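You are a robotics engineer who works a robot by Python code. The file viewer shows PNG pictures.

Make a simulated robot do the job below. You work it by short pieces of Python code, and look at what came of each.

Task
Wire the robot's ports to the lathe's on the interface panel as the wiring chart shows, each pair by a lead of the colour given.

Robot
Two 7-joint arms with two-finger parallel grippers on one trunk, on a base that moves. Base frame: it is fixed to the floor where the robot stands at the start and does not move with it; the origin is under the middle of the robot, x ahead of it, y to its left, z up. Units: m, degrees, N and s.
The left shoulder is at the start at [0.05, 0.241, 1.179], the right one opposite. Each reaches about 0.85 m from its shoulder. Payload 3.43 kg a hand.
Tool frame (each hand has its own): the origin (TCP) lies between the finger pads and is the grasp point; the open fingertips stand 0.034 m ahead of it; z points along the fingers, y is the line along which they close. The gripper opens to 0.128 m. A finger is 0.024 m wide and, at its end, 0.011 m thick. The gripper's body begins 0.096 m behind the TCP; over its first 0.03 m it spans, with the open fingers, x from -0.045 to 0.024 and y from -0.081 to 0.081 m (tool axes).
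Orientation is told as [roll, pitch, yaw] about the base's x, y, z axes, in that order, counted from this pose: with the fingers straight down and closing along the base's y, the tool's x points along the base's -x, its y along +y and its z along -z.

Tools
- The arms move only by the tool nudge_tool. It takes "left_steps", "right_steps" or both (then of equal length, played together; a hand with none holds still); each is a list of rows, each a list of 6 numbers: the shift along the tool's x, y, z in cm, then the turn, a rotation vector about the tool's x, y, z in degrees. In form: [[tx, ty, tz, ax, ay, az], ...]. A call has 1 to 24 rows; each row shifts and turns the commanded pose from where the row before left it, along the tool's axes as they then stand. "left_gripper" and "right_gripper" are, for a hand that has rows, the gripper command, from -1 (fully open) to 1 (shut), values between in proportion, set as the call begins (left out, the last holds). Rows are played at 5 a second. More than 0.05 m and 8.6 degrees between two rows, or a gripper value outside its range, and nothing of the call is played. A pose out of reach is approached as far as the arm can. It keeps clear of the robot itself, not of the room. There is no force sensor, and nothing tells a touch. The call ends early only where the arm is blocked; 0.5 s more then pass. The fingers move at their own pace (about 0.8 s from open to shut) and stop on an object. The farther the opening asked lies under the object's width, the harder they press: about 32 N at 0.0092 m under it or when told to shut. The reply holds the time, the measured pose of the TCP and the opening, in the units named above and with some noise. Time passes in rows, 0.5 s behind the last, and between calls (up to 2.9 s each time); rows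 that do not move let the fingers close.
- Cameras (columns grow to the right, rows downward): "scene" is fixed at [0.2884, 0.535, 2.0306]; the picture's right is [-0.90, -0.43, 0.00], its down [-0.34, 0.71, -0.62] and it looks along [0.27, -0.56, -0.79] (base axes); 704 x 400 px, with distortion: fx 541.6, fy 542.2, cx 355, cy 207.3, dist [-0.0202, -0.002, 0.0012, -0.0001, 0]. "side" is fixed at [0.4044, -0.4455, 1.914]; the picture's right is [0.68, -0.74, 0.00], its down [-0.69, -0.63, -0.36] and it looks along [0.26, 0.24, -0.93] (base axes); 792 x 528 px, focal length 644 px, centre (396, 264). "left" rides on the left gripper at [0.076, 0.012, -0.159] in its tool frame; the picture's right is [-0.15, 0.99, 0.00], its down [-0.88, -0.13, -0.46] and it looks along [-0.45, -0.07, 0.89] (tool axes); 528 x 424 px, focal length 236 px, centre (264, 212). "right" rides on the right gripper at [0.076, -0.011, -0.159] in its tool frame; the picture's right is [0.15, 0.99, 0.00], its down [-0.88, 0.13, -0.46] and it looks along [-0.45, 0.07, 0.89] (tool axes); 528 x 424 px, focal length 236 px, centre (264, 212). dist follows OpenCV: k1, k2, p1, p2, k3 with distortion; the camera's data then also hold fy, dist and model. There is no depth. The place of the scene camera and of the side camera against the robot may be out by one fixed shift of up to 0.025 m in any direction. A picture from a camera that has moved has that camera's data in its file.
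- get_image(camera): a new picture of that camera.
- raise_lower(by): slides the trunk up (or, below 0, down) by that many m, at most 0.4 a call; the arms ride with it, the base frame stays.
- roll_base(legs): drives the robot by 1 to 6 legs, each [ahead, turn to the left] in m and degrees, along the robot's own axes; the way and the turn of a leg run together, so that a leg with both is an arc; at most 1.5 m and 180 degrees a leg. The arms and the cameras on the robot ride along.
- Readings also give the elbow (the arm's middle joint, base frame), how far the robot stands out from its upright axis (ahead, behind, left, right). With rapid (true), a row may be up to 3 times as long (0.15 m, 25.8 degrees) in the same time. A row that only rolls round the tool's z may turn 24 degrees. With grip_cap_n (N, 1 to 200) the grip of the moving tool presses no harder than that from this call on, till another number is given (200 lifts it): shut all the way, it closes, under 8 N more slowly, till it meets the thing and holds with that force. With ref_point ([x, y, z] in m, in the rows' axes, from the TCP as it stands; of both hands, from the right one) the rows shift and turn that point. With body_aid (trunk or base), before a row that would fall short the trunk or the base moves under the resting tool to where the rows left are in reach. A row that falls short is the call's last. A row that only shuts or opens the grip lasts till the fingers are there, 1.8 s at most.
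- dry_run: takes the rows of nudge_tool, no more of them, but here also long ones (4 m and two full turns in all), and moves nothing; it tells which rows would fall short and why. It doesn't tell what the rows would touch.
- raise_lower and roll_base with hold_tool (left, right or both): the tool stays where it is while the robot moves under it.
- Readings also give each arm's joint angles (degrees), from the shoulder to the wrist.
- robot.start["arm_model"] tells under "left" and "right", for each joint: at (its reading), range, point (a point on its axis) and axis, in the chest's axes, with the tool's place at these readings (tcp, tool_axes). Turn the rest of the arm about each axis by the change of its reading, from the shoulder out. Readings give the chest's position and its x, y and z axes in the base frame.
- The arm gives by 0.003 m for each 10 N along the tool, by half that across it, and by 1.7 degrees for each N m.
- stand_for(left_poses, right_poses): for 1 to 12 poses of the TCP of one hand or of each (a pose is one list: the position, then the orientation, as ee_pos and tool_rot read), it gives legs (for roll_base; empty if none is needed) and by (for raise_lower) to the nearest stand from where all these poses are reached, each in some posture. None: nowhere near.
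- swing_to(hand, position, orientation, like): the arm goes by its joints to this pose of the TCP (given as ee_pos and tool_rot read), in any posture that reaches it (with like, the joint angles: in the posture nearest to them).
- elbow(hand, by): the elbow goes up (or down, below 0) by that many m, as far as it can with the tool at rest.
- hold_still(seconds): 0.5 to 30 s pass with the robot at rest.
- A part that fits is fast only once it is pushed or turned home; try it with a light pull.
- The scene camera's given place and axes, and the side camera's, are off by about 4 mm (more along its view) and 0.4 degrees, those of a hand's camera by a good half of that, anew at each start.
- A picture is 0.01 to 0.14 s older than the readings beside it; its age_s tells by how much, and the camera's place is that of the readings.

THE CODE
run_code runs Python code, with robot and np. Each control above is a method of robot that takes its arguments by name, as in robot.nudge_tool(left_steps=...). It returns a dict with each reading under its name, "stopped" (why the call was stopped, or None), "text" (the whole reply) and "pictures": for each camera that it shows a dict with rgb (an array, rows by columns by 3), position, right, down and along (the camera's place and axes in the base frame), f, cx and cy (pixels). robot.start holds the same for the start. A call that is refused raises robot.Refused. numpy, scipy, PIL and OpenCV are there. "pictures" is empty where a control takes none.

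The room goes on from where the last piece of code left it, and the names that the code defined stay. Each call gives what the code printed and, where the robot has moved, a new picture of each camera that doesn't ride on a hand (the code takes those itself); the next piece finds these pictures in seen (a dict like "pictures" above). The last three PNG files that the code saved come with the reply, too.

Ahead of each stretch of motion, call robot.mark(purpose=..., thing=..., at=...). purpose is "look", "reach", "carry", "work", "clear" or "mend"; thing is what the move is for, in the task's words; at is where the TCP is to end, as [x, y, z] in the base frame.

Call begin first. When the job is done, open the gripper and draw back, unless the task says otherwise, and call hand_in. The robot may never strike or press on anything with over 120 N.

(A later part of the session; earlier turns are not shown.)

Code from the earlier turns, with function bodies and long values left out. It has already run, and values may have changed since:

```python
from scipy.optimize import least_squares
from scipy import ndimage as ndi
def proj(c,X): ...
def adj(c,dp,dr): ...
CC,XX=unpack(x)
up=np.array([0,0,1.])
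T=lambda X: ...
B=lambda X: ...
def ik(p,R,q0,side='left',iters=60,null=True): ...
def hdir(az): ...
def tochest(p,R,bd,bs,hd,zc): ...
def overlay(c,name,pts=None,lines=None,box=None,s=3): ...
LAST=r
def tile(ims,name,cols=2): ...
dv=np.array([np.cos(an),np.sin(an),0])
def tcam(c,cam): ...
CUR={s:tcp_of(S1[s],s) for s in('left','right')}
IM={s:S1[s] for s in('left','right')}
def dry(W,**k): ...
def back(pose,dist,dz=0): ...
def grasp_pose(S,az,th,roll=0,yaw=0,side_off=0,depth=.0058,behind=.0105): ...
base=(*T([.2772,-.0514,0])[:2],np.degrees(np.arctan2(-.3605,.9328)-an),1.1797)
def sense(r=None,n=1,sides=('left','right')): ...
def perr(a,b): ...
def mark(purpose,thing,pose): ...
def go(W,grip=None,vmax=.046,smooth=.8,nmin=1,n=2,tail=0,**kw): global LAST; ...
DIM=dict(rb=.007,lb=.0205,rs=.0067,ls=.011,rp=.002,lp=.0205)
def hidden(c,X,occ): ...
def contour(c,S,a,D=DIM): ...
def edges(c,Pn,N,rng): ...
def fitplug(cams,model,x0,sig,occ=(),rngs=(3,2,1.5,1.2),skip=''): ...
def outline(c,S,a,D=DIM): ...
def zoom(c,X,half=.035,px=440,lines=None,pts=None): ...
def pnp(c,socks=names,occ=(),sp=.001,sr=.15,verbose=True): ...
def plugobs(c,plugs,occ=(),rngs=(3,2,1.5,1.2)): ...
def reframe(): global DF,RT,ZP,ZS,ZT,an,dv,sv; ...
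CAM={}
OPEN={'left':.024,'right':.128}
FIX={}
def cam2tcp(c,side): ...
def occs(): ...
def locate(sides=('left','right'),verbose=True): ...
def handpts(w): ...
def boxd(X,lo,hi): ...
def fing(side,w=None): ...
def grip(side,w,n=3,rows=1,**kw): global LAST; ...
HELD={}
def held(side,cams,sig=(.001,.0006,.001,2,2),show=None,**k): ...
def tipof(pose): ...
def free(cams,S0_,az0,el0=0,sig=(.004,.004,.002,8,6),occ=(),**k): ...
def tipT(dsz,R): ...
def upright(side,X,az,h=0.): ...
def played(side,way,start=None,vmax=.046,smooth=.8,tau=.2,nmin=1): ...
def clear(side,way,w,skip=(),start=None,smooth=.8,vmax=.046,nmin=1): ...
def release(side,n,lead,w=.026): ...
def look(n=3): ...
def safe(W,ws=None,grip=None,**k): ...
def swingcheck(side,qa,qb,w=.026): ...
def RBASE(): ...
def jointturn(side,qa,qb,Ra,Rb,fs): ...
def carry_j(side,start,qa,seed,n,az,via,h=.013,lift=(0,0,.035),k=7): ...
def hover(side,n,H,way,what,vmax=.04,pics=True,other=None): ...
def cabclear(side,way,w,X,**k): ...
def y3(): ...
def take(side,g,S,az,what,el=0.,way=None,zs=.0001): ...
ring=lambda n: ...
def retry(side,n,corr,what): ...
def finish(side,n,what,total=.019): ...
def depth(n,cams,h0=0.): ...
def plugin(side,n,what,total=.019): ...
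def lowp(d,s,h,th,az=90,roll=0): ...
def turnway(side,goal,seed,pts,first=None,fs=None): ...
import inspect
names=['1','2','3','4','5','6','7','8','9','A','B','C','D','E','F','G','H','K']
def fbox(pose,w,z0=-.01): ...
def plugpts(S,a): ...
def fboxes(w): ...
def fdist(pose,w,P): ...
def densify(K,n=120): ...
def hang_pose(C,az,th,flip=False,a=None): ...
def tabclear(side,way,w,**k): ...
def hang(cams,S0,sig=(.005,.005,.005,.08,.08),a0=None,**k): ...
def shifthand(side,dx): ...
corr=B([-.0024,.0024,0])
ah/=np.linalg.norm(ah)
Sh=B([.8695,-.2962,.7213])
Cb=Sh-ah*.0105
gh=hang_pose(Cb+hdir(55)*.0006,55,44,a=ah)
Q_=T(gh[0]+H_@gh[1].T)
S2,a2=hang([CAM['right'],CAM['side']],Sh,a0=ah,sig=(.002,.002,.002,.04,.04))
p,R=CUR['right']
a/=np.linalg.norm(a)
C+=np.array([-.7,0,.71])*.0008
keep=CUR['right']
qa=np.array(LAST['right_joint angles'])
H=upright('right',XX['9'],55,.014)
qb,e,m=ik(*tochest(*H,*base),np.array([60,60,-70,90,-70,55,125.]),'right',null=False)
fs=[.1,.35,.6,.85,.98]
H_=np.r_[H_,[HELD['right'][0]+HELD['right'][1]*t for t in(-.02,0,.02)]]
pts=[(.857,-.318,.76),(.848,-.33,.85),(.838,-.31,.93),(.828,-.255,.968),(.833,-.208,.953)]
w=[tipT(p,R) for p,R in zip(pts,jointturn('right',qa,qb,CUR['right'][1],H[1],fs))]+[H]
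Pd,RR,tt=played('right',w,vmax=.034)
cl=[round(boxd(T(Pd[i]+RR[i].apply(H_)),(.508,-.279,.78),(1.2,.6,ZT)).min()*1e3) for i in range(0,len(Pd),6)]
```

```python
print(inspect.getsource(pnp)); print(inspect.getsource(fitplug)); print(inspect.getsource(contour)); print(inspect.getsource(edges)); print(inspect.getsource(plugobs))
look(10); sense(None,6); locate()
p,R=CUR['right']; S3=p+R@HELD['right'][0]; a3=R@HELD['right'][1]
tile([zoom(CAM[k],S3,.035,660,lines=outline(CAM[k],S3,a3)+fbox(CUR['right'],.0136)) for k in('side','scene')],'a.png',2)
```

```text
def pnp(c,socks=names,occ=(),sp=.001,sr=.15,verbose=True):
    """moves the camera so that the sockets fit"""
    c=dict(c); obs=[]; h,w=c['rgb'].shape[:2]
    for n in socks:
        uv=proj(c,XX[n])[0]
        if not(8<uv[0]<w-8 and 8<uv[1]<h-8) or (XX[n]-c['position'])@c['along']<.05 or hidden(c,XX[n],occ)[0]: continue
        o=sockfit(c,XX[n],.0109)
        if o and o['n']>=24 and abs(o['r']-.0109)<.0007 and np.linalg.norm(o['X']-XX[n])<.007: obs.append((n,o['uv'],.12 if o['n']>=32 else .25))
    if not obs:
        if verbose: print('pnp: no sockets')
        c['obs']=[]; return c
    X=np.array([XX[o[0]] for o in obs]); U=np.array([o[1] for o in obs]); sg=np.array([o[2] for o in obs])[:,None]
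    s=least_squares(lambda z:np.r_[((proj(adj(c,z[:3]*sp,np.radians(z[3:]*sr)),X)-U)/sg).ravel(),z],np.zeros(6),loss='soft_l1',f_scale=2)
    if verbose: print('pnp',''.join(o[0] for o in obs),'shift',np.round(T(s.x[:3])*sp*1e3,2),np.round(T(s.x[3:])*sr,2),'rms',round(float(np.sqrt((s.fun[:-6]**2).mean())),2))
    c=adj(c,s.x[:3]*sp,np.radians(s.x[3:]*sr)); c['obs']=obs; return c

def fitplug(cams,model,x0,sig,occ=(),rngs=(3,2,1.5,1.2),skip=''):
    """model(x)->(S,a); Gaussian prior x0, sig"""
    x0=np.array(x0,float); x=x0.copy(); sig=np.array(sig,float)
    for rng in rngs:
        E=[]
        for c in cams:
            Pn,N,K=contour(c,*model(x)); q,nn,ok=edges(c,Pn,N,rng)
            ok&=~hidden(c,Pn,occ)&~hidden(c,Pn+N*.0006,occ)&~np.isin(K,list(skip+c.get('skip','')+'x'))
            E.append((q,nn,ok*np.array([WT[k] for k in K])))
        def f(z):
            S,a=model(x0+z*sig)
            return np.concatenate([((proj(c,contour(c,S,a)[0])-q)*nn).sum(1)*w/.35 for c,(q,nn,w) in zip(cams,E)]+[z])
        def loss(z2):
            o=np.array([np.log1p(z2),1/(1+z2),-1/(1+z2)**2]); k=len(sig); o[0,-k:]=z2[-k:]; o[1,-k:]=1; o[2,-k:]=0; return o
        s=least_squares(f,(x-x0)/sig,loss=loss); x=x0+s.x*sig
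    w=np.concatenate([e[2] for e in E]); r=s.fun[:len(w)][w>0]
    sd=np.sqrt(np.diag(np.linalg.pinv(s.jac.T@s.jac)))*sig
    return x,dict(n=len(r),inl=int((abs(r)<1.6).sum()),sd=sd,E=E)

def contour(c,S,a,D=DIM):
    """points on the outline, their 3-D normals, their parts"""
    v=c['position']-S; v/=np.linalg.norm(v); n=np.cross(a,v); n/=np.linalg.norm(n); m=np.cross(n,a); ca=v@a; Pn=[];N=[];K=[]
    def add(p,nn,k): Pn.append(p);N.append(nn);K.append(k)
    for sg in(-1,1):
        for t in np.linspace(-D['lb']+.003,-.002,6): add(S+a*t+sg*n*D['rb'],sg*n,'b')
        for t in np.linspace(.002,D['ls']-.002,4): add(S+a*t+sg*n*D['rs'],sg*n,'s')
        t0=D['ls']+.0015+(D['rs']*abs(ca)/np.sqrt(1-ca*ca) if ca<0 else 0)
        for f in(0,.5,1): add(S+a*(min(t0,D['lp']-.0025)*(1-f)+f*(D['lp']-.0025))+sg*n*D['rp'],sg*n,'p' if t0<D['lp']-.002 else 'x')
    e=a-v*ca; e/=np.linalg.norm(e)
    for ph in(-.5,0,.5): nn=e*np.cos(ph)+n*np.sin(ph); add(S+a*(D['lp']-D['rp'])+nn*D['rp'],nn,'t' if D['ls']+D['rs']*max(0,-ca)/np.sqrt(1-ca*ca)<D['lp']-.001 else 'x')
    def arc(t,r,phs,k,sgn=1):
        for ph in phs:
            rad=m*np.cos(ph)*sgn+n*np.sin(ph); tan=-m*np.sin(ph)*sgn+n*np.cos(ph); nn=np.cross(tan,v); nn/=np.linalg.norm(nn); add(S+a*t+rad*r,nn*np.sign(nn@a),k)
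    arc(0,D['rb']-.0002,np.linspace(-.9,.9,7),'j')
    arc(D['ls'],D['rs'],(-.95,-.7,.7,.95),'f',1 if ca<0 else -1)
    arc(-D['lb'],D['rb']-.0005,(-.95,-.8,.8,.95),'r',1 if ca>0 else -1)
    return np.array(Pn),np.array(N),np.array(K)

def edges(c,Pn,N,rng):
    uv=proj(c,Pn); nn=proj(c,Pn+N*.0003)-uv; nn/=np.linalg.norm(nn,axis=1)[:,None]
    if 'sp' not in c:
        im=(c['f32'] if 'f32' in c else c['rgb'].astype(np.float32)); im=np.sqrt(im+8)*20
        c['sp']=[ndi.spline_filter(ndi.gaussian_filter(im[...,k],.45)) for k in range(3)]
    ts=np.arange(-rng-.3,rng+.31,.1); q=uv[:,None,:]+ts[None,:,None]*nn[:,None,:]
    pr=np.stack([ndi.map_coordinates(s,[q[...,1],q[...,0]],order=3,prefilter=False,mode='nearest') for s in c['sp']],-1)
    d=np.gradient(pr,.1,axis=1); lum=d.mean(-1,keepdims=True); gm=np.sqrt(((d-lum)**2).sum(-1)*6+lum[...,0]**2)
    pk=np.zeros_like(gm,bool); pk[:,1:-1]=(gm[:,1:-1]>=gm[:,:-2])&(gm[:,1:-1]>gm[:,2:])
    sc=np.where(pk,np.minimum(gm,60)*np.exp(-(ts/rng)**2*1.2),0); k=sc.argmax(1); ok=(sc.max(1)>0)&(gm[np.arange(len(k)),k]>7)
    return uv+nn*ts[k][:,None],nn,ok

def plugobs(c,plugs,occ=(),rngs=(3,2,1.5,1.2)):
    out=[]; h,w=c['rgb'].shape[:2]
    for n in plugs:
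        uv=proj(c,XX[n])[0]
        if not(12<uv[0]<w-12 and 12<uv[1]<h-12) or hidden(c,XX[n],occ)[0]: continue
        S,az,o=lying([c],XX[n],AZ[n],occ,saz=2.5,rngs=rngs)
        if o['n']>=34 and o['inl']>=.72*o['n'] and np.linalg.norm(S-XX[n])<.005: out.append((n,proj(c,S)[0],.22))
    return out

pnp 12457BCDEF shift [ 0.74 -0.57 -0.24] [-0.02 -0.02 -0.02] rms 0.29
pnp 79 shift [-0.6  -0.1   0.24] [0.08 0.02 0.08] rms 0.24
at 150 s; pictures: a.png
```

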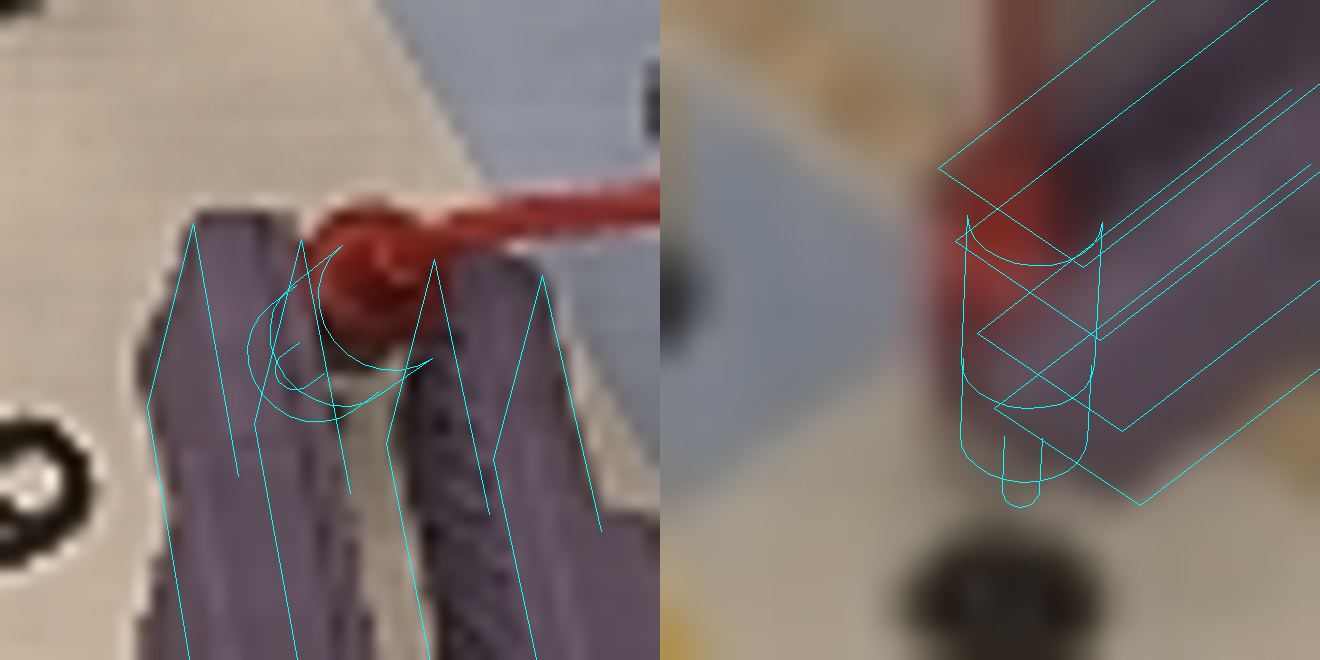

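```python
def segray(c,P,A,Bp):
    """distance of the segment A-Bp from the sight lines to P (only in front of P)"""
    o=c['position']; D=P-o; L=np.linalg.norm(D,axis=1); D=D/L[:,None]; Q=np.linspace(A,Bp,24)-o; t=np.clip(D@Q.T,0,L[:,None])
    return np.linalg.norm(Q[None]-t[...,None]*D[:,None],axis=2).min(1)
RINGFIT={}
def pnp2(c,occ=(),sp=.002,sr=.15,verbose=True,tag=None):
    c=dict(c); h,w=c['rgb'].shape[:2]; im=(c['f32'] if 'f32' in c else c['rgb'].astype(np.float32)).mean(-1); sp_=ndi.spline_filter(ndi.gaussian_filter(im,.45))
    segs=[(XX[n]+up*.001,XX[n]+up*.034) for n in FIX]+[(CUR[s][0]+CUR[s][1]@(HELD[s][0]+HELD[s][1]*.011),CUR[s][0]+CUR[s][1]@(HELD[s][0]-HELD[s][1]*.022)) for s in HELD]
    P=[];N=[];I=[];ph=np.linspace(0,2*np.pi,32,endpoint=False); U=np.c_[np.cos(ph),np.sin(ph),0*ph]
    for n in names:
        v=c['position']-XX[n]; dist=np.linalg.norm(v); dep=-v@c['along']
        if dep<.05 or .0109*c['f']/dist*v[2]/dist<2.3: continue
        X_=XX[n]+U*.0109; uv=proj(c,X_); ok=(uv[:,0]>5)&(uv[:,0]<w-5)&(uv[:,1]>5)&(uv[:,1]<h-5)&~hidden(c,X_,occ)&~hidden(c,X_+U*.003,occ)&~hidden(c,X_-U*.002,occ)
        for A,Bp in segs: ok&=segray(c,X_,A,Bp)>.0095
        if ok.sum()>=6: P.append(X_[ok]); N.append(U[ok]); I+=[n]*int(ok.sum())
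    if not P:
        if verbose: print('pnp2: no sockets')
        c['obs']=[]; return c
    P=np.concatenate(P); N=np.concatenate(N); I=np.array(I); vh=c['position']-P; vh[:,2]=0; near=np.tanh(3*(N*vh).sum(1)/np.linalg.norm(vh,axis=1))
    z=np.zeros(8); mk=lambda z:adj(c,z[:3]*sp,np.radians(z[3:6]*sr)); pts=lambda z:P-up*(near*(.0005+z[7]*.0003))[:,None]
    for rng in(3.5,2,1.3):
        c2=mk(z); uv=proj(c2,pts(z)); tg=proj(c2,pts(z)+np.cross(up,N)*.0003)-uv; nn=np.c_[tg[:,1],-tg[:,0]]; nn/=np.linalg.norm(nn,axis=1)[:,None]; nn*=np.sign(((proj(c2,pts(z)+N*.0003)-uv)*nn).sum(1))[:,None]
        ts=np.arange(-rng-.2,rng+.21,.05); q=uv[:,None]+ts[None,:,None]*nn[:,None]; g=np.gradient(ndi.map_coordinates(sp_,[q[...,1],q[...,0]],order=3,prefilter=False,mode='nearest'),.05,axis=1)
        k=g.argmax(1); ok=(k>1)&(k<len(ts)-2)&(g.max(1)>12); q=uv+nn*ts[k][:,None]
        f=lambda z:np.r_[(((proj(mk(z),pts(z))-q)*nn).sum(1)+z[6]*.2)*ok/.3,z]
        def loss(z2):
            o=np.array([np.log1p(z2),1/(1+z2),-1/(1+z2)**2]); o[0,-8:]=z2[-8:]; o[1,-8:]=1; o[2,-8:]=0; return o
        s=least_squares(f,z,loss=loss); z=s.x
    r=s.fun[:-8]; good=ok&(abs(r)<2); sd=np.sqrt(np.diag(np.linalg.pinv(s.jac.T@s.jac))); used=[n for n in names if (good&(I==n)).sum()>=6]
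    if verbose: print('pnp2',''.join(used),'shift',np.round(T(z[:3])*sp*1e3,2),np.round(T(z[3:6])*sr,2),'sd',np.round(sd[:3]*sp*1e3,2),'rbias px',round(z[6]*.2,2),'half height mm',round(.5+z[7]*.3,2),'rms px',round(float(np.sqrt((r[good]**2).mean()))*.3,2),int(good.sum()),'/',len(P))
    c=mk(z); c['obs']=[(n,None,None) for n in used]; return c
for s in('left','right'):
    c2=pnp2(tcam(IM[s],s),occs()); d_=cam2tcp(c2,s); print(s,'tip change vs pnp',np.round(T(tipof(d_)-tipof(CUR[s]))*1e3,2))
c2s=pnp2(CAM['side'],occs(),sp=.0005,sr=.02)
```

```text
pnp2 1234567ABCDEF shift [ 1.1  -0.5  -0.46] [-0.05  0.01 -0.04] sd [0.5  0.25 0.58] rbias px 0.06 half height mm -0.0 rms px 0.17 377 / 382
left tip change vs pnp [ 0.24 -0.04 -0.18]
pnp2 789HK shift [-0.63 -0.16 -0.27] [ 0.14 -0.07  0.1 ] sd [0.4  0.35 0.47] rbias px -0.21 half height mm 0.02 rms px 0.11 112 / 112
right tip change vs pnp [ 0.    0.07 -0.19]
pnp2 12345678ABCDEFGHK shift [-0.02  0.02 -0.01] [ 0. -0.  0.] sd [0.3  0.3  0.32] rbias px 0.05 half height mm 0.16 rms px 0.15 454 / 467
at 150 s; pictures: none, as the robot has not moved
```

```python
def locate(sides=('left','right'),verbose=True):
    for s in sides:
        c0=tcam(IM[s],s); c1=pnp(c0,[n for n in names if n not in FIX],occs(),verbose=False)
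        CUR[s]=cam2tcp(c1,s); c2=pnp2(c1,occs(),sp=.0015,sr=.12,verbose=verbose)
        if len(c2['obs'])<len(c1['obs']): c2=c1
        CAM[s]=c2; CUR[s]=cam2tcp(CAM[s],s)
locate()
p,R=CUR['right']; S_,a_=HELD['right']; rayl=R.T@(p+R@S_-CAM['right']['position']); rayl/=np.linalg.norm(rayl); H0=(S_.copy(),a_.copy())
for t in(.003,.0045,.0055):
    HELD['right']=(H0[0]+rayl*t,H0[1]); S3,a3=held('right',[CAM['right'],CAM['side'],CAM['scene']],sig=(.002,.0005,.002,3,.7)); print('tip',np.round(T(S3+a3*DIM['lp']-XX['9'])*1e3,2),'axis',np.round(T(a3),3))
def rim(S,a,t=-.0205,r=.007):
    e1=np.cross(a,dv); e1/=np.linalg.norm(e1); e2=np.cross(a,e1); return [S+a*t+r*(np.cos(u)*e1+np.sin(u)*e2) for u in np.linspace(0,2*np.pi,33)]
tile([zoom(CAM[k],S3,.03,660,lines=outline(CAM[k],S3,a3)+[rim(S3,a3)]) for k in('side','scene','right')]+[zoom(CAM['side'],S3,.03,660)],'a.png',2)
```

```text
pnp2 1234567ABCDEFG shift [ 0.38  0.09 -0.24] [-0.03  0.03 -0.02] sd [0.46 0.22 0.51] rbias px 0.07 half height mm -0.01 rms px 0.17 398 / 403
pnp2 789HK shift [ 0.03 -0.11 -0.49] [ 0.07 -0.07  0.03] sd [0.38 0.32 0.43] rbias px -0.21 half height mm 0.03 rms px 0.12 113 / 113
held: change [0.46 0.11 0.6  0.18 0.16] sd [0.16 0.15 0.2  0.89 0.44] n 75 69 S [0.0008 0.0002 0.0409] pitch 44.2 ay 0.016
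tip [ 2.4   0.56 11.84] axis [-0.009  0.018 -1.   ]
held: change [-0.1   0.01 -0.77  0.1   0.14] sd [0.16 0.15 0.19 0.88 0.44] n 76 70 S [0.0008 0.0002 0.0409] pitch 44.3 ay 0.016
tip [ 2.43  0.59 11.8 ] axis [-0.008  0.019 -1.   ]
held: change [-0.51 -0.03 -1.67  0.21  0.16] sd [0.17 0.15 0.2  0.89 0.44] n 75 70 S [0.0008 0.0002 0.0409] pitch 44.2 ay 0.016
tip [ 2.38  0.57 11.82] axis [-0.009  0.018 -1.   ]
at 150 s; pictures: a.png
```

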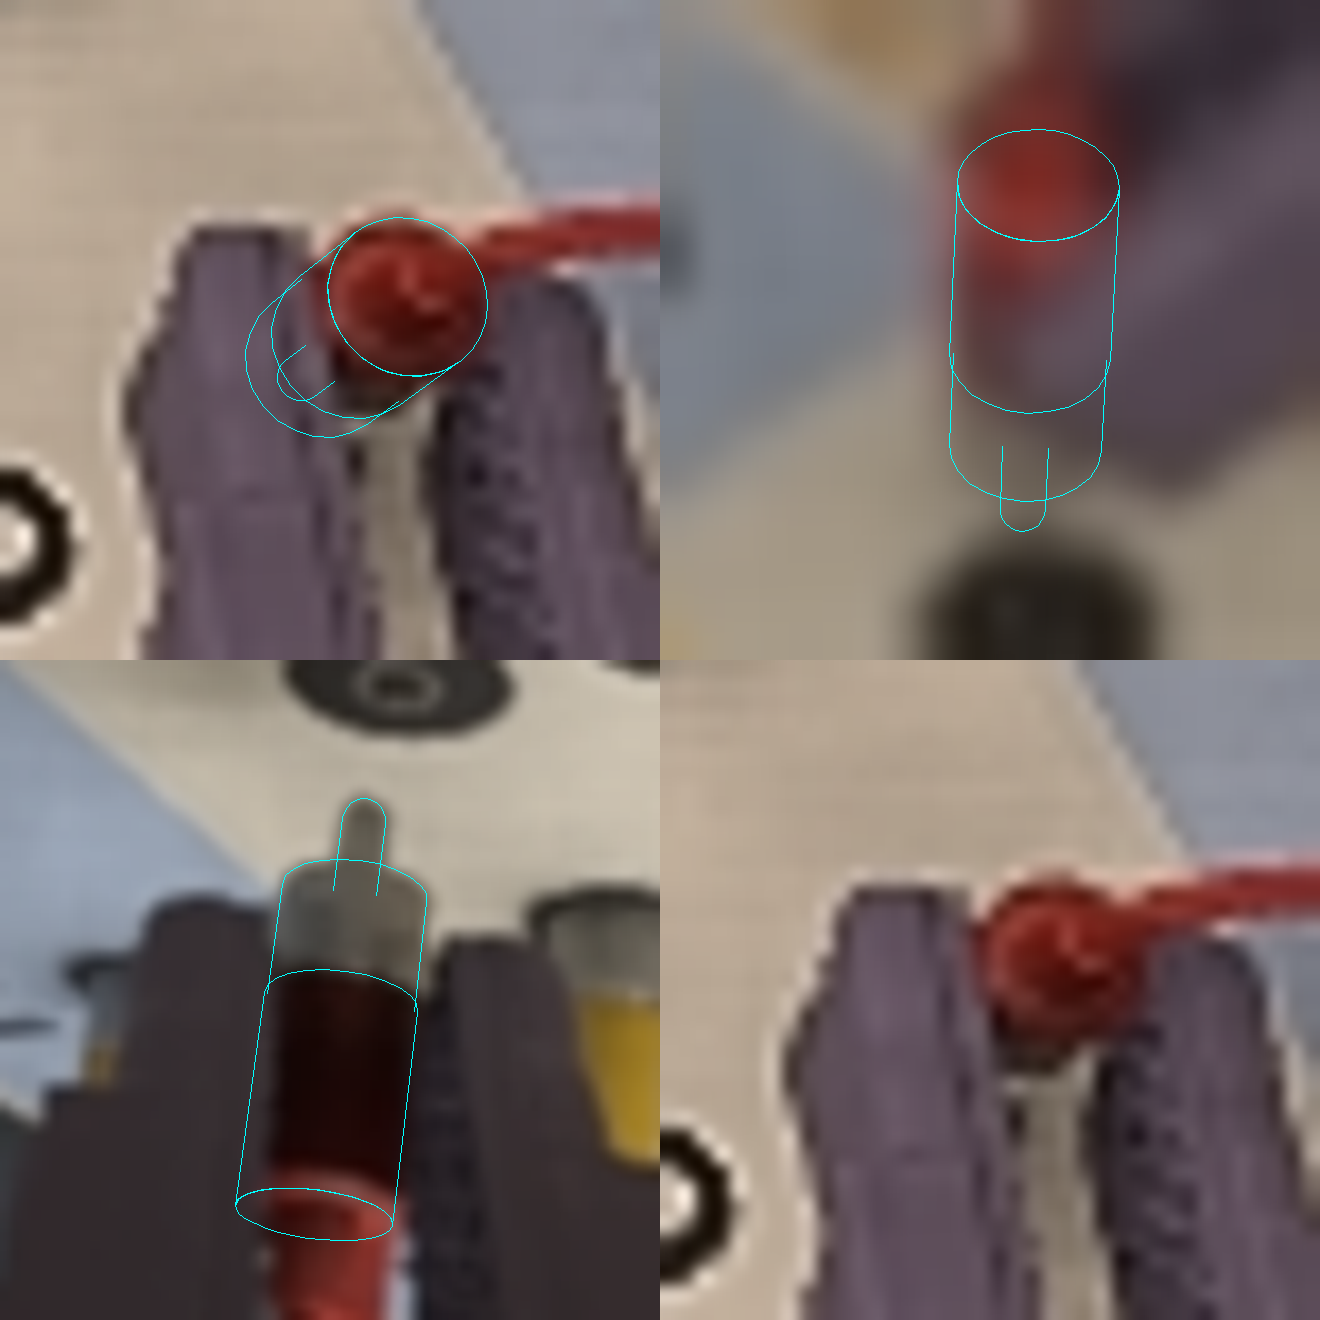

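```python
S_,a_=HELD['right']; tip_=S_+a_*DIM['lp']; a_=a_.copy(); a_[1]=.006; a_/=np.linalg.norm(a_); HELD['right']=(tip_-a_*DIM['lp'],a_)
print(plugin('right','9','red lead'))
```

```text
lag mm [-0.  -0.5  1.7] deg [ 0.2  -0.07 -0.01] tip by hand pose [ 0.04 -0.31 -2.2 ]
held: change [-0.13 -0.47  0.12  0.28 -0.29] sd [0.15 0.16 0.23 1.06 0.6 ] n 58 51 S [ 0.0006 -0.0001  0.0408] pitch 43.9 ay 0.001
pin tip - port 9 [ 0.54 -0.69 -2.08] axis [ 0.002  0.008 -1.   ]
lag mm [-1.1 -1.3  9.4] deg [ 0.6 -0.6  0. ] tip by hand pose [ 0.25  0.41 -9.15]
held: change [-0.43 -0.58 -0.18  0.61 -0.48] sd [0.18 0.16 0.22 0.84 0.53] n 50 38 S [ 0.0007 -0.0003  0.0404] pitch 43.5 ay -0.002
pin tip - port 9 [ 0.64 -0.5  -8.73] axis [ 0.011  0.009 -1.   ]
gap under sleeve 9 [('right', 0.56, 0.15, 12, 9)]
after pull: lag mm [ 0.2  0.4 -1.2] deg [ 0.16 -0.02 -0.07]
held: change [-0.12 -0.08 -0.21  0.99 -0.29] sd [0.18 0.15 0.28 0.9  0.54] n 48 33 S [ 0.0008 -0.0004  0.04  ] pitch 42.6 ay -0.007
pin tip - port 9 [ 0.46 -1.14 -8.7 ] axis [-0.005 -0.016 -1.   ]
gap under sleeve 9 [('right', 0.67, 0.17, 13, 8)]
True
at 153 s; pictures: scene, side, a.png
```

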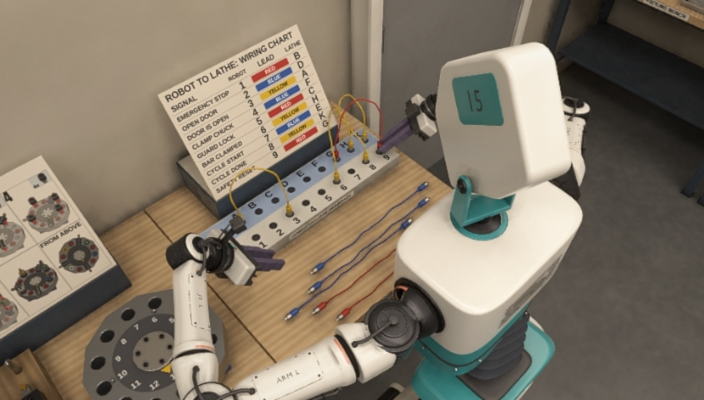

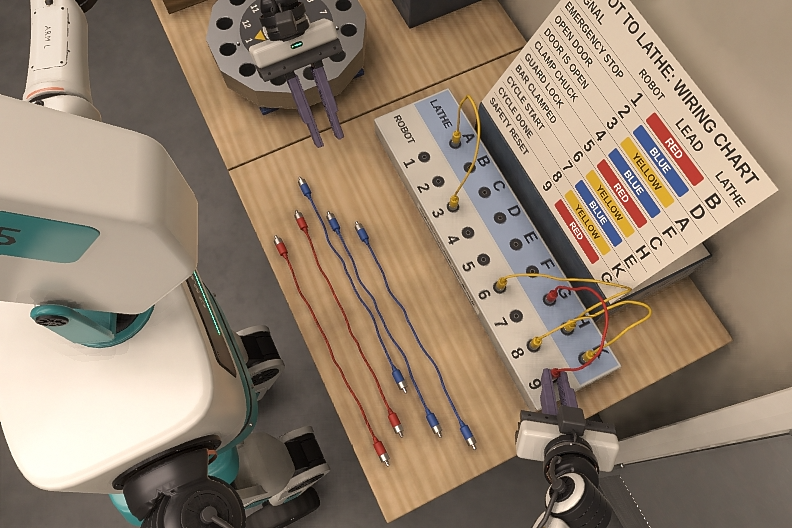

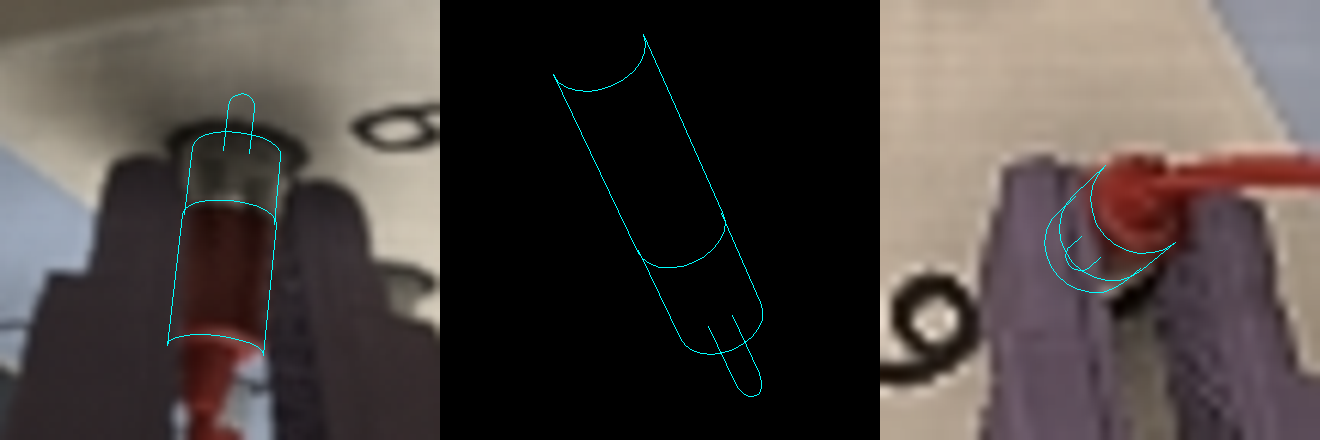

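```python
sense(None,8); locate()
for n in('9','K','8','H'): depth(n,['right'])
c=dict(CAM['right']); c['rgb']=np.clip((c['rgb'].astype(float)/255)**.7*275,0,255).astype(np.uint8)
tile([zoom(c,XX[n]+up*.012,.025,440,lines=outline(c,XX[n]+up*DIM['ls'],-up)) for n in('9','K','8')]+[zoom(c,XX[n]+up*.012,.025,440) for n in('9','K','8')],'a.png',3)
```

```text
pnp2 1234567ABCDEF shift [ 0.43  0.02 -0.33] [-0.03  0.02 -0.03] sd [0.46 0.25 0.54] rbias px 0.05 half height mm 0.03 rms px 0.16 376 / 382
pnp2 789K shift [-1.87 -1.53 -0.05] [0.13 0.03 0.09] sd [0.51 0.42 0.47] rbias px -0.16 half height mm -0.04 rms px 0.13 68 / 68
gap under sleeve 9 [('right', 0.66, 0.16, 13, 9)]
gap under sleeve K [('right', 0.79, 0.15, 26, 17)]
gap under sleeve 8 [('right', 0.0, 3.0, 0, 0)]
gap under sleeve H [('right', 0.0, 3.0, 0, 0)]
at 153 s; pictures: a.png
```

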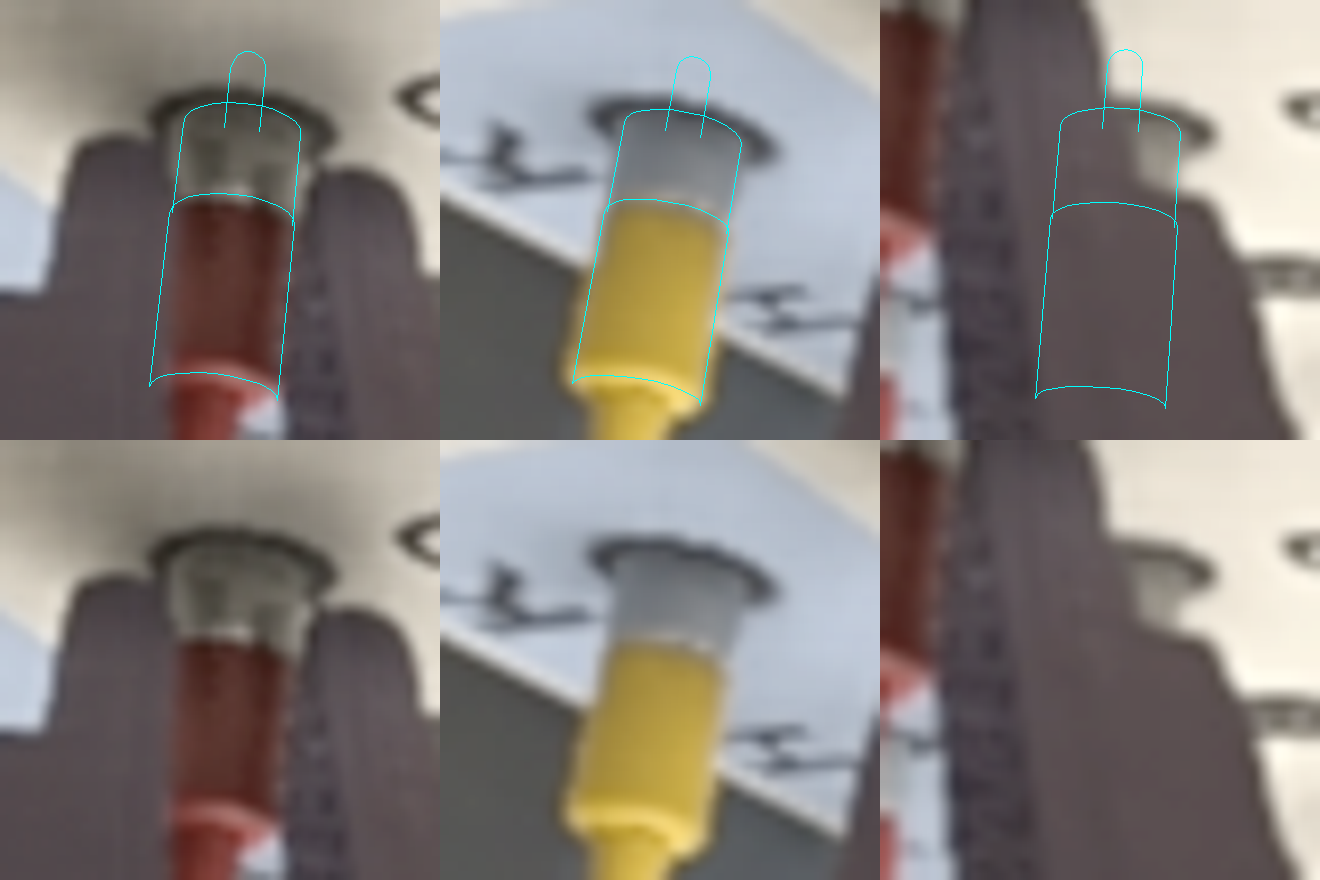

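```python
release('right','9','R3',w=.026); depth('9',['right']); look(6)
for n in('B1L','B1R','B2L','B2R','B3L','B3R','R1L','R1R','R2L','R2R'):
    print(n,end=' '); S_,a_,x_=free([CAM['side'],CAM['scene']],XX[n],90 if n[2]=='L' else -90,0,sig=(.003,.003,.0001,5,.3),occ=occs())
S1,a1,x1=free([CAM['side'],CAM['scene'],CAM['left']],XX['B1L'],90,0,sig=(.003,.003,.0001,5,.3),occ=occs())
g=grasp_pose(S1,x1[3],45,depth=.0054); pre=back(g,.02,.028)
w=turnway('right',pre,np.array([60,15,-65,85,-90,55,-40.]),[(.785,-.21,.985),(.735,-.12,.99),(.70,-.01,.98),(.685,.09,.94)],first=back(CUR['right'],.05,.008),fs=[.12,.38,.64,.88])
ok=safe({'right':w})
```

```text
t 153.8 open 0.0253 None
gap under sleeve 9 [('right', 0.35, 0.19, 27, 20)]
B1L plug [ 0.6812  0.1852  0.8462 90.9469  0.0115] n 88 81 sd [0.0002 0.0002 0.0001 0.8716 0.2979]
B1R plug [  0.6842  -0.2213   0.8462 -88.6191  -0.0023] n 88 82 sd [0.0001 0.0001 0.0001 0.6574 0.2967]
B2L plug [ 0.6435  0.2262  0.8462 91.0978  0.0437] n 88 84 sd [0.0002 0.0002 0.0001 0.7852 0.2978]
B2R plug [  0.6439  -0.1805   0.8462 -88.8776   0.0189] n 88 79 sd [0.0001 0.0002 0.0001 0.6372 0.298 ]
B3L plug [ 0.6251  0.3141  0.8462 89.4471 -0.0158] n 87 83 sd [0.0001 0.0002 0.0001 0.728  0.2969]
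B3R plug [  0.6247  -0.0925   0.8461 -91.4042  -0.0169] n 85 69 sd [0.0002 0.0002 0.0001 0.8748 0.2973]
R1L plug [ 0.5921  0.2538  0.8462 89.3527  0.0515] n 88 86 sd [0.0002 0.0002 0.0001 0.7595 0.296 ]
R1R plug [  0.5884  -0.153    0.8462 -89.4072  -0.0044] n 44 43 sd [0.0002 0.0002 0.0001 0.7941 0.2985]
R2L plug [ 0.54    0.2238  0.8462 89.8354 -0.0244] n 88 83 sd [0.0002 0.0002 0.0001 0.7029 0.2977]
R2R plug [  0.5488  -0.1827   0.8462 -87.08     0.0037] n 64 51 sd [0.0002 0.0002 0.0001 0.7591 0.2984]
plug [ 0.6815  0.1852  0.8462 89.3109 -0.0134] n 132 124 sd [0.0001 0.0001 0.0001 0.5915 0.2949]
right target joints [  59.   25.  -72.  105. -103.   57.  -18.] 0.0
clear mm {'panel': (7.3, 0.0, 'finger'), 'plug9': (5.3, 0.0, 'finger')}
hand to hand 148
rows 28 every row is in reach
at 154 s; pictures: scene, side
```

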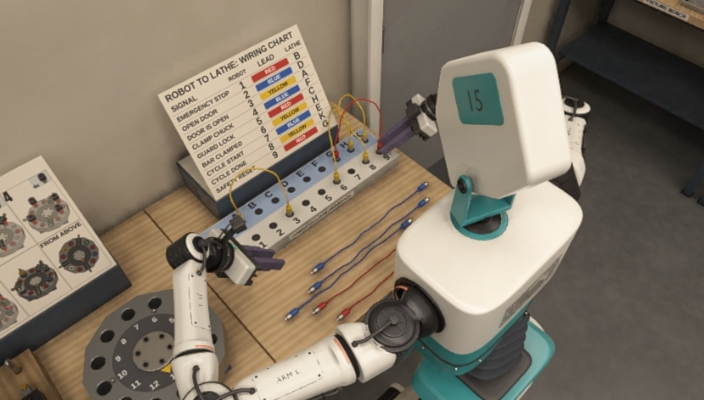

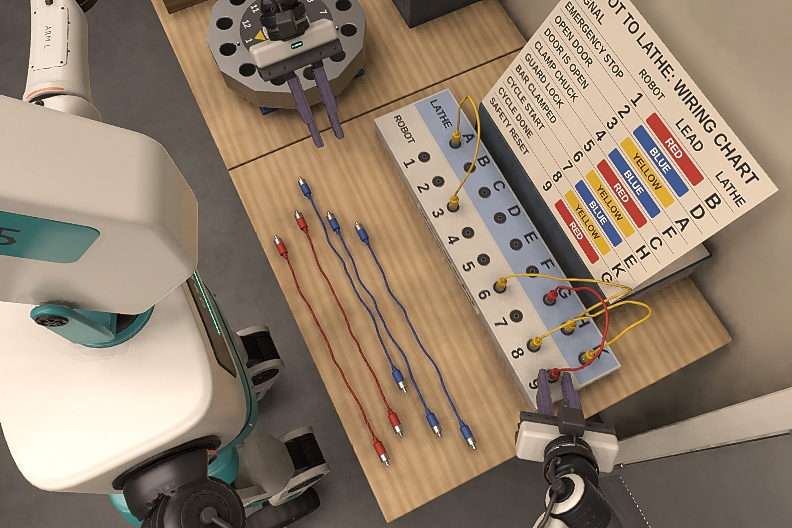

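```python
qa=np.array(LAST['right_joint angles']); qb=np.array([59,25,-72,105,-103,57,-18.]); Ra=CUR['right'][1]
pts=[(.785,-.21,.98),(.735,-.12,.985),(.70,-.01,.975),(.686,.08,.945),(.682,.145,.895)]; fs=[.12,.33,.55,.74,.87]
w=[back(CUR['right'],.045,.008)]+[tipT(p,R) for p,R in zip(pts,jointturn('right',qa,qb,Ra,g[1],fs))]
ok=safe({'right':w})
if ok:
    mark('reach','blue lead',g); r=go({'right':w},n=3); locate()
    S1,a1,x1=free([CAM['right'],CAM['left']],S1,90,0,sig=(.003,.003,.0001,5,.3),occ=occs())
    overlay(CAM['right'],'a.png',None,outline(CAM['right'],S1,a1)+fing('right'),None,2)
```

```text
clear mm {'panel': (7.3, 0.0, 'finger'), 'plug9': (5.3, 0.0, 'finger')}
hand to hand 153
rows 24 every row is in reach
right rows 24 t 159.0 err mm [0.9 1.5 0.2] deg [0.08 0.18 0.08] open 0.0253 q [  62.   30.  -74.  110. -102.   55.   11.]
["right joints allow a turn about the tool's z of: [190.0, -180.0]"]
pnp2 1234567ABCDEFG shift [ 0.37  0.02 -0.2 ] [-0.03  0.03 -0.01] sd [0.46 0.22 0.51] rbias px 0.08 half height mm -0.04 rms px 0.16 396 / 403
pnp2 12345ABC shift [ 0.12 -0.35 -0.16] [ 0.07 -0.    0.04] sd [0.19 0.32 0.27] rbias px -0.06 half height mm -0.03 rms px 0.13 192 / 193
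plug [ 0.6815  0.1849  0.8461 89.0875  0.0259] n 88 83 sd [0.0001 0.0001 0.0001 0.4495 0.2957]
at 159 s; pictures: scene, side, a.png
```

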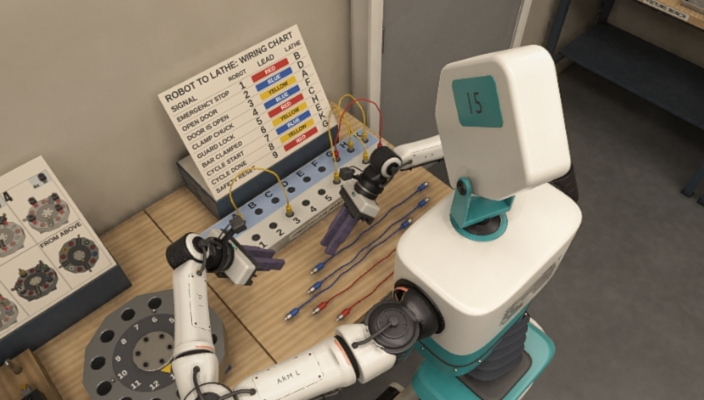

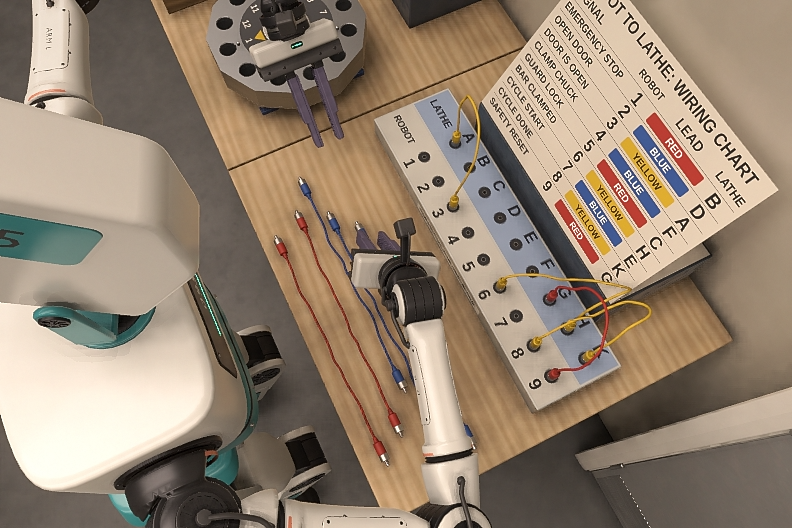

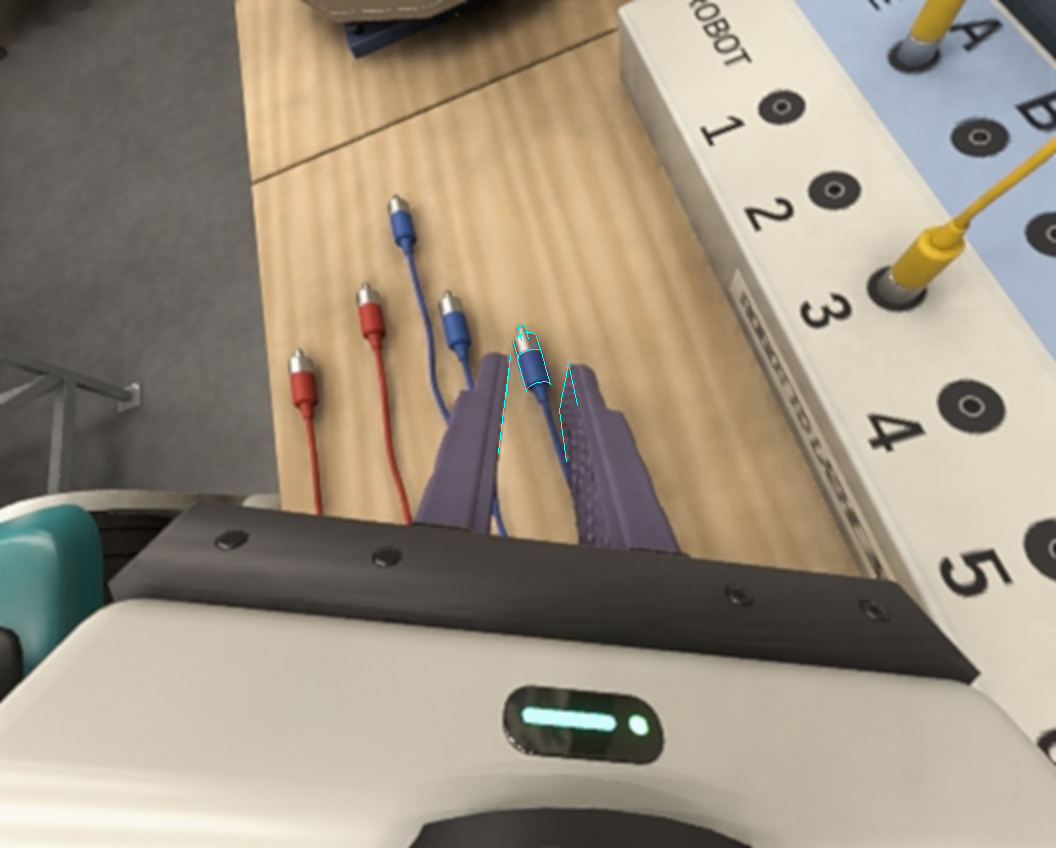

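```python
g=grasp_pose(S1,x1[3],45,depth=.0054); via=[back(g,.010,.016)]
o=clear('right',via+[g],OPEN['right'],vmax=.014,smooth=.1)
if o['table'][0]>.001 and take('right',g,S1,x1[3],'blue lead',way=via):
    qa=np.array(LAST['right_joint angles'])
    w=carry_j('right',CUR['right'],qa,np.array([85,15,-100,90,-145,70,-90.]),'E',8,via=[(.72,.145,.935),(.78,.095,.98),(.84,.045,.975)],h=.014,lift=(.002,-.002,.035),k=7)
    for p in w:
        S_,a_=HELD['right']; tail=T(p[0]+p[1]@(S_-a_*.03)); print(np.round(T(tipof(p)),3),'z',np.round(T(p[1][:,2]),2),'pin',np.round(T(p[1]@a_),2),'dist',round(np.linalg.norm(tail-[.684,-.191,.846]),3))
    ok=safe({'right':w},vmax=.04)
```

```text
clear mm {'table': (1.2, 11.0, 'finger')}
right rows 7 t 160.9 err mm [ 0.7  1.3 -0.5] deg [-0.36 -0.05 -0.06] open 0.0253 q [  60.   23.  -80.  102. -105.   50.  -18.]
["right joints allow a turn about the tool's z of: [220.0, -160.0]"]
vis err [ 0.3 -0.6  0.8] [-0.36 -0.07 -0.09] 4
plug [ 0.6817  0.185   0.8461 89.3929  0.0198] n 44 39 sd [0.0001 0.0001 0.0001 0.5441 0.2942]
plug in tool [-0.0001 -0.0003  0.0386] depth mm 4.7
t 161.6 open 0.0137 None
held: change [-0.05 -0.46  0.08 -0.2  -0.09] sd [0.21 0.16 0.39 0.65 0.37] n 31 27 S [-0.0002 -0.0005  0.0387] pitch 44.8 ay -0.002
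target joints [  88.   21. -100.   97. -139.   67.  -98.] 0.0
[0.684 0.18  0.884] z [ 0.03  0.7  -0.72] pin [-0.01  1.   -0.01] dist 0.346
[0.709 0.155 0.92 ] z [ 0.11  0.61 -0.79] pin [-0.17  0.97 -0.17] dist 0.33
[0.739 0.129 0.949] z [ 0.21  0.52 -0.83] pin [-0.27  0.89 -0.37] dist 0.322
[0.772 0.102 0.974] z [ 0.33  0.42 -0.85] pin [-0.32  0.75 -0.58] dist 0.322
[0.809 0.071 0.978] z [ 0.44  0.32 -0.84] pin [-0.28  0.56 -0.78] dist 0.319
[0.848 0.042 0.971] z [ 0.56  0.22 -0.8 ] pin [-0.19  0.32 -0.93] dist 0.319
[0.89  0.025 0.949] z [ 0.68  0.12 -0.73] pin [-0.04  0.07 -1.  ] dist 0.327
[0.902 0.027 0.921] z [ 0.7  0.1 -0.7] pin [ 0. -0. -1.] dist 0.327
clear mm {'table': (1.3, 0.0, 'finger'), 'panel': (14.0, 22.0, 'pin')}
hand to hand 136
rows 18 every row is in reach
at 162 s; pictures: scene, side, a.png
```

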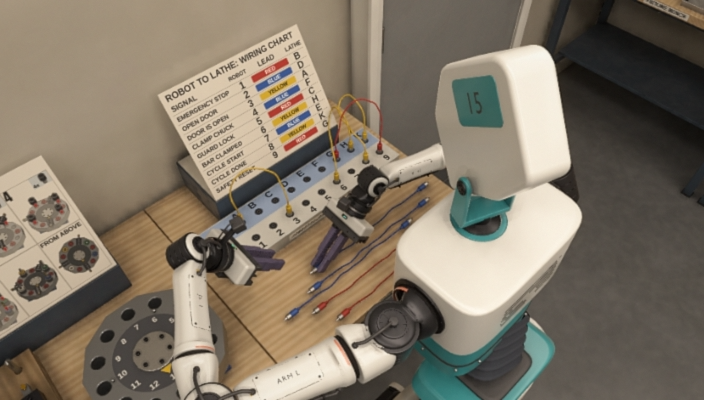

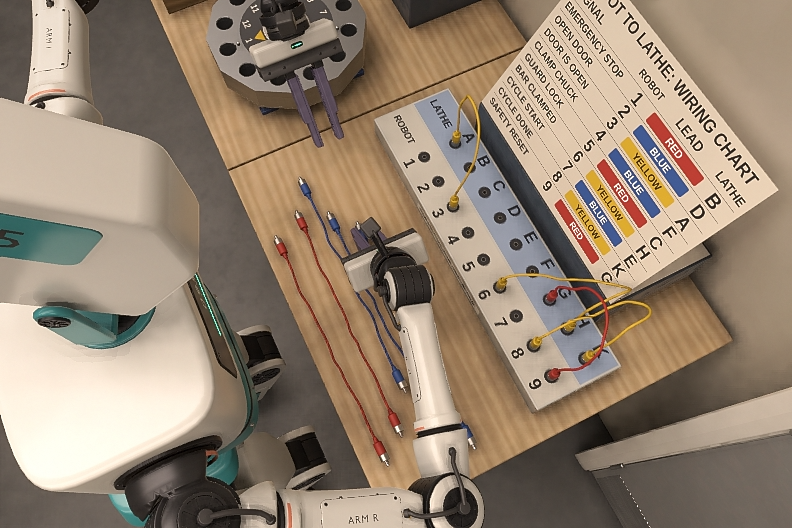

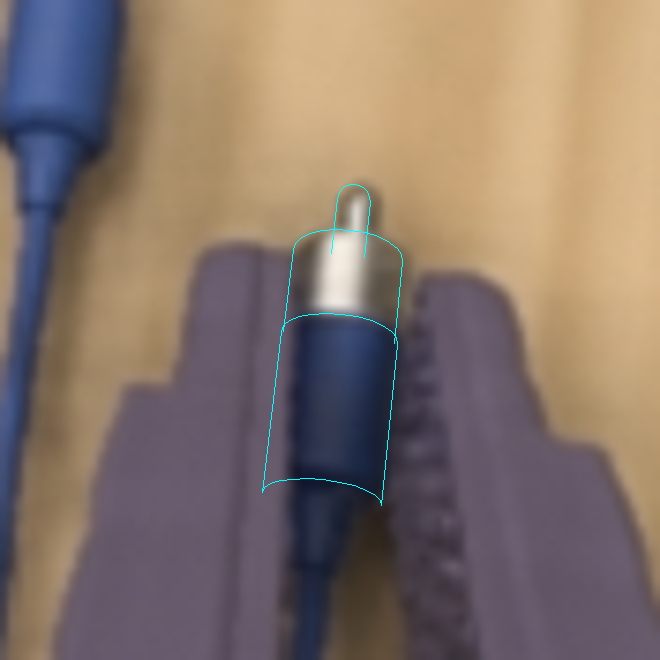

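```python
print(hover('right','E',w[-1],w,'blue lead'))
```

```text
clear mm {'table': (1.3, 0.0, 'finger'), 'panel': (14.0, 22.0, 'pin')}
hand to hand 136
rows 18 every row is in reach
right rows 18 t 165.6 err mm [-0.6  2.5 -2.3] deg [-0.15  0.07 -0.09] open 0.0137 q [  91.   20. -105.   97. -137.   65.  -95.]
["right joints allow a turn about the tool's z of: [300.0, -110.0]"]
pnp2 1234567ABCDEF shift [ 0.23 -0.06 -0.22] [-0.02  0.01 -0.01] sd [0.49 0.28 0.56] rbias px 0.1 half height mm -0.02 rms px 0.16 332 / 339
pnp2 12345678ABCDEFGH shift [ 0.13 -0.18 -0.01] [0.03 0.03 0.03] sd [0.08 0.11 0.11] rbias px -0.01 half height mm -0.13 rms px 0.15 382 / 384
vis err [-3.   0.8 -2.1]
held: change [-0.13  0.74  0.36  0.15  0.9 ] sd [0.17 0.16 0.28 0.72 0.54] n 61 50 S [-0.0006  0.0004  0.0388] pitch 44.7 ay 0.014
tip [-2.96  1.92 11.95] axis [-0.006  0.013 -1.   ]
True
at 166 s; pictures: scene, side, a.png, b.png
```

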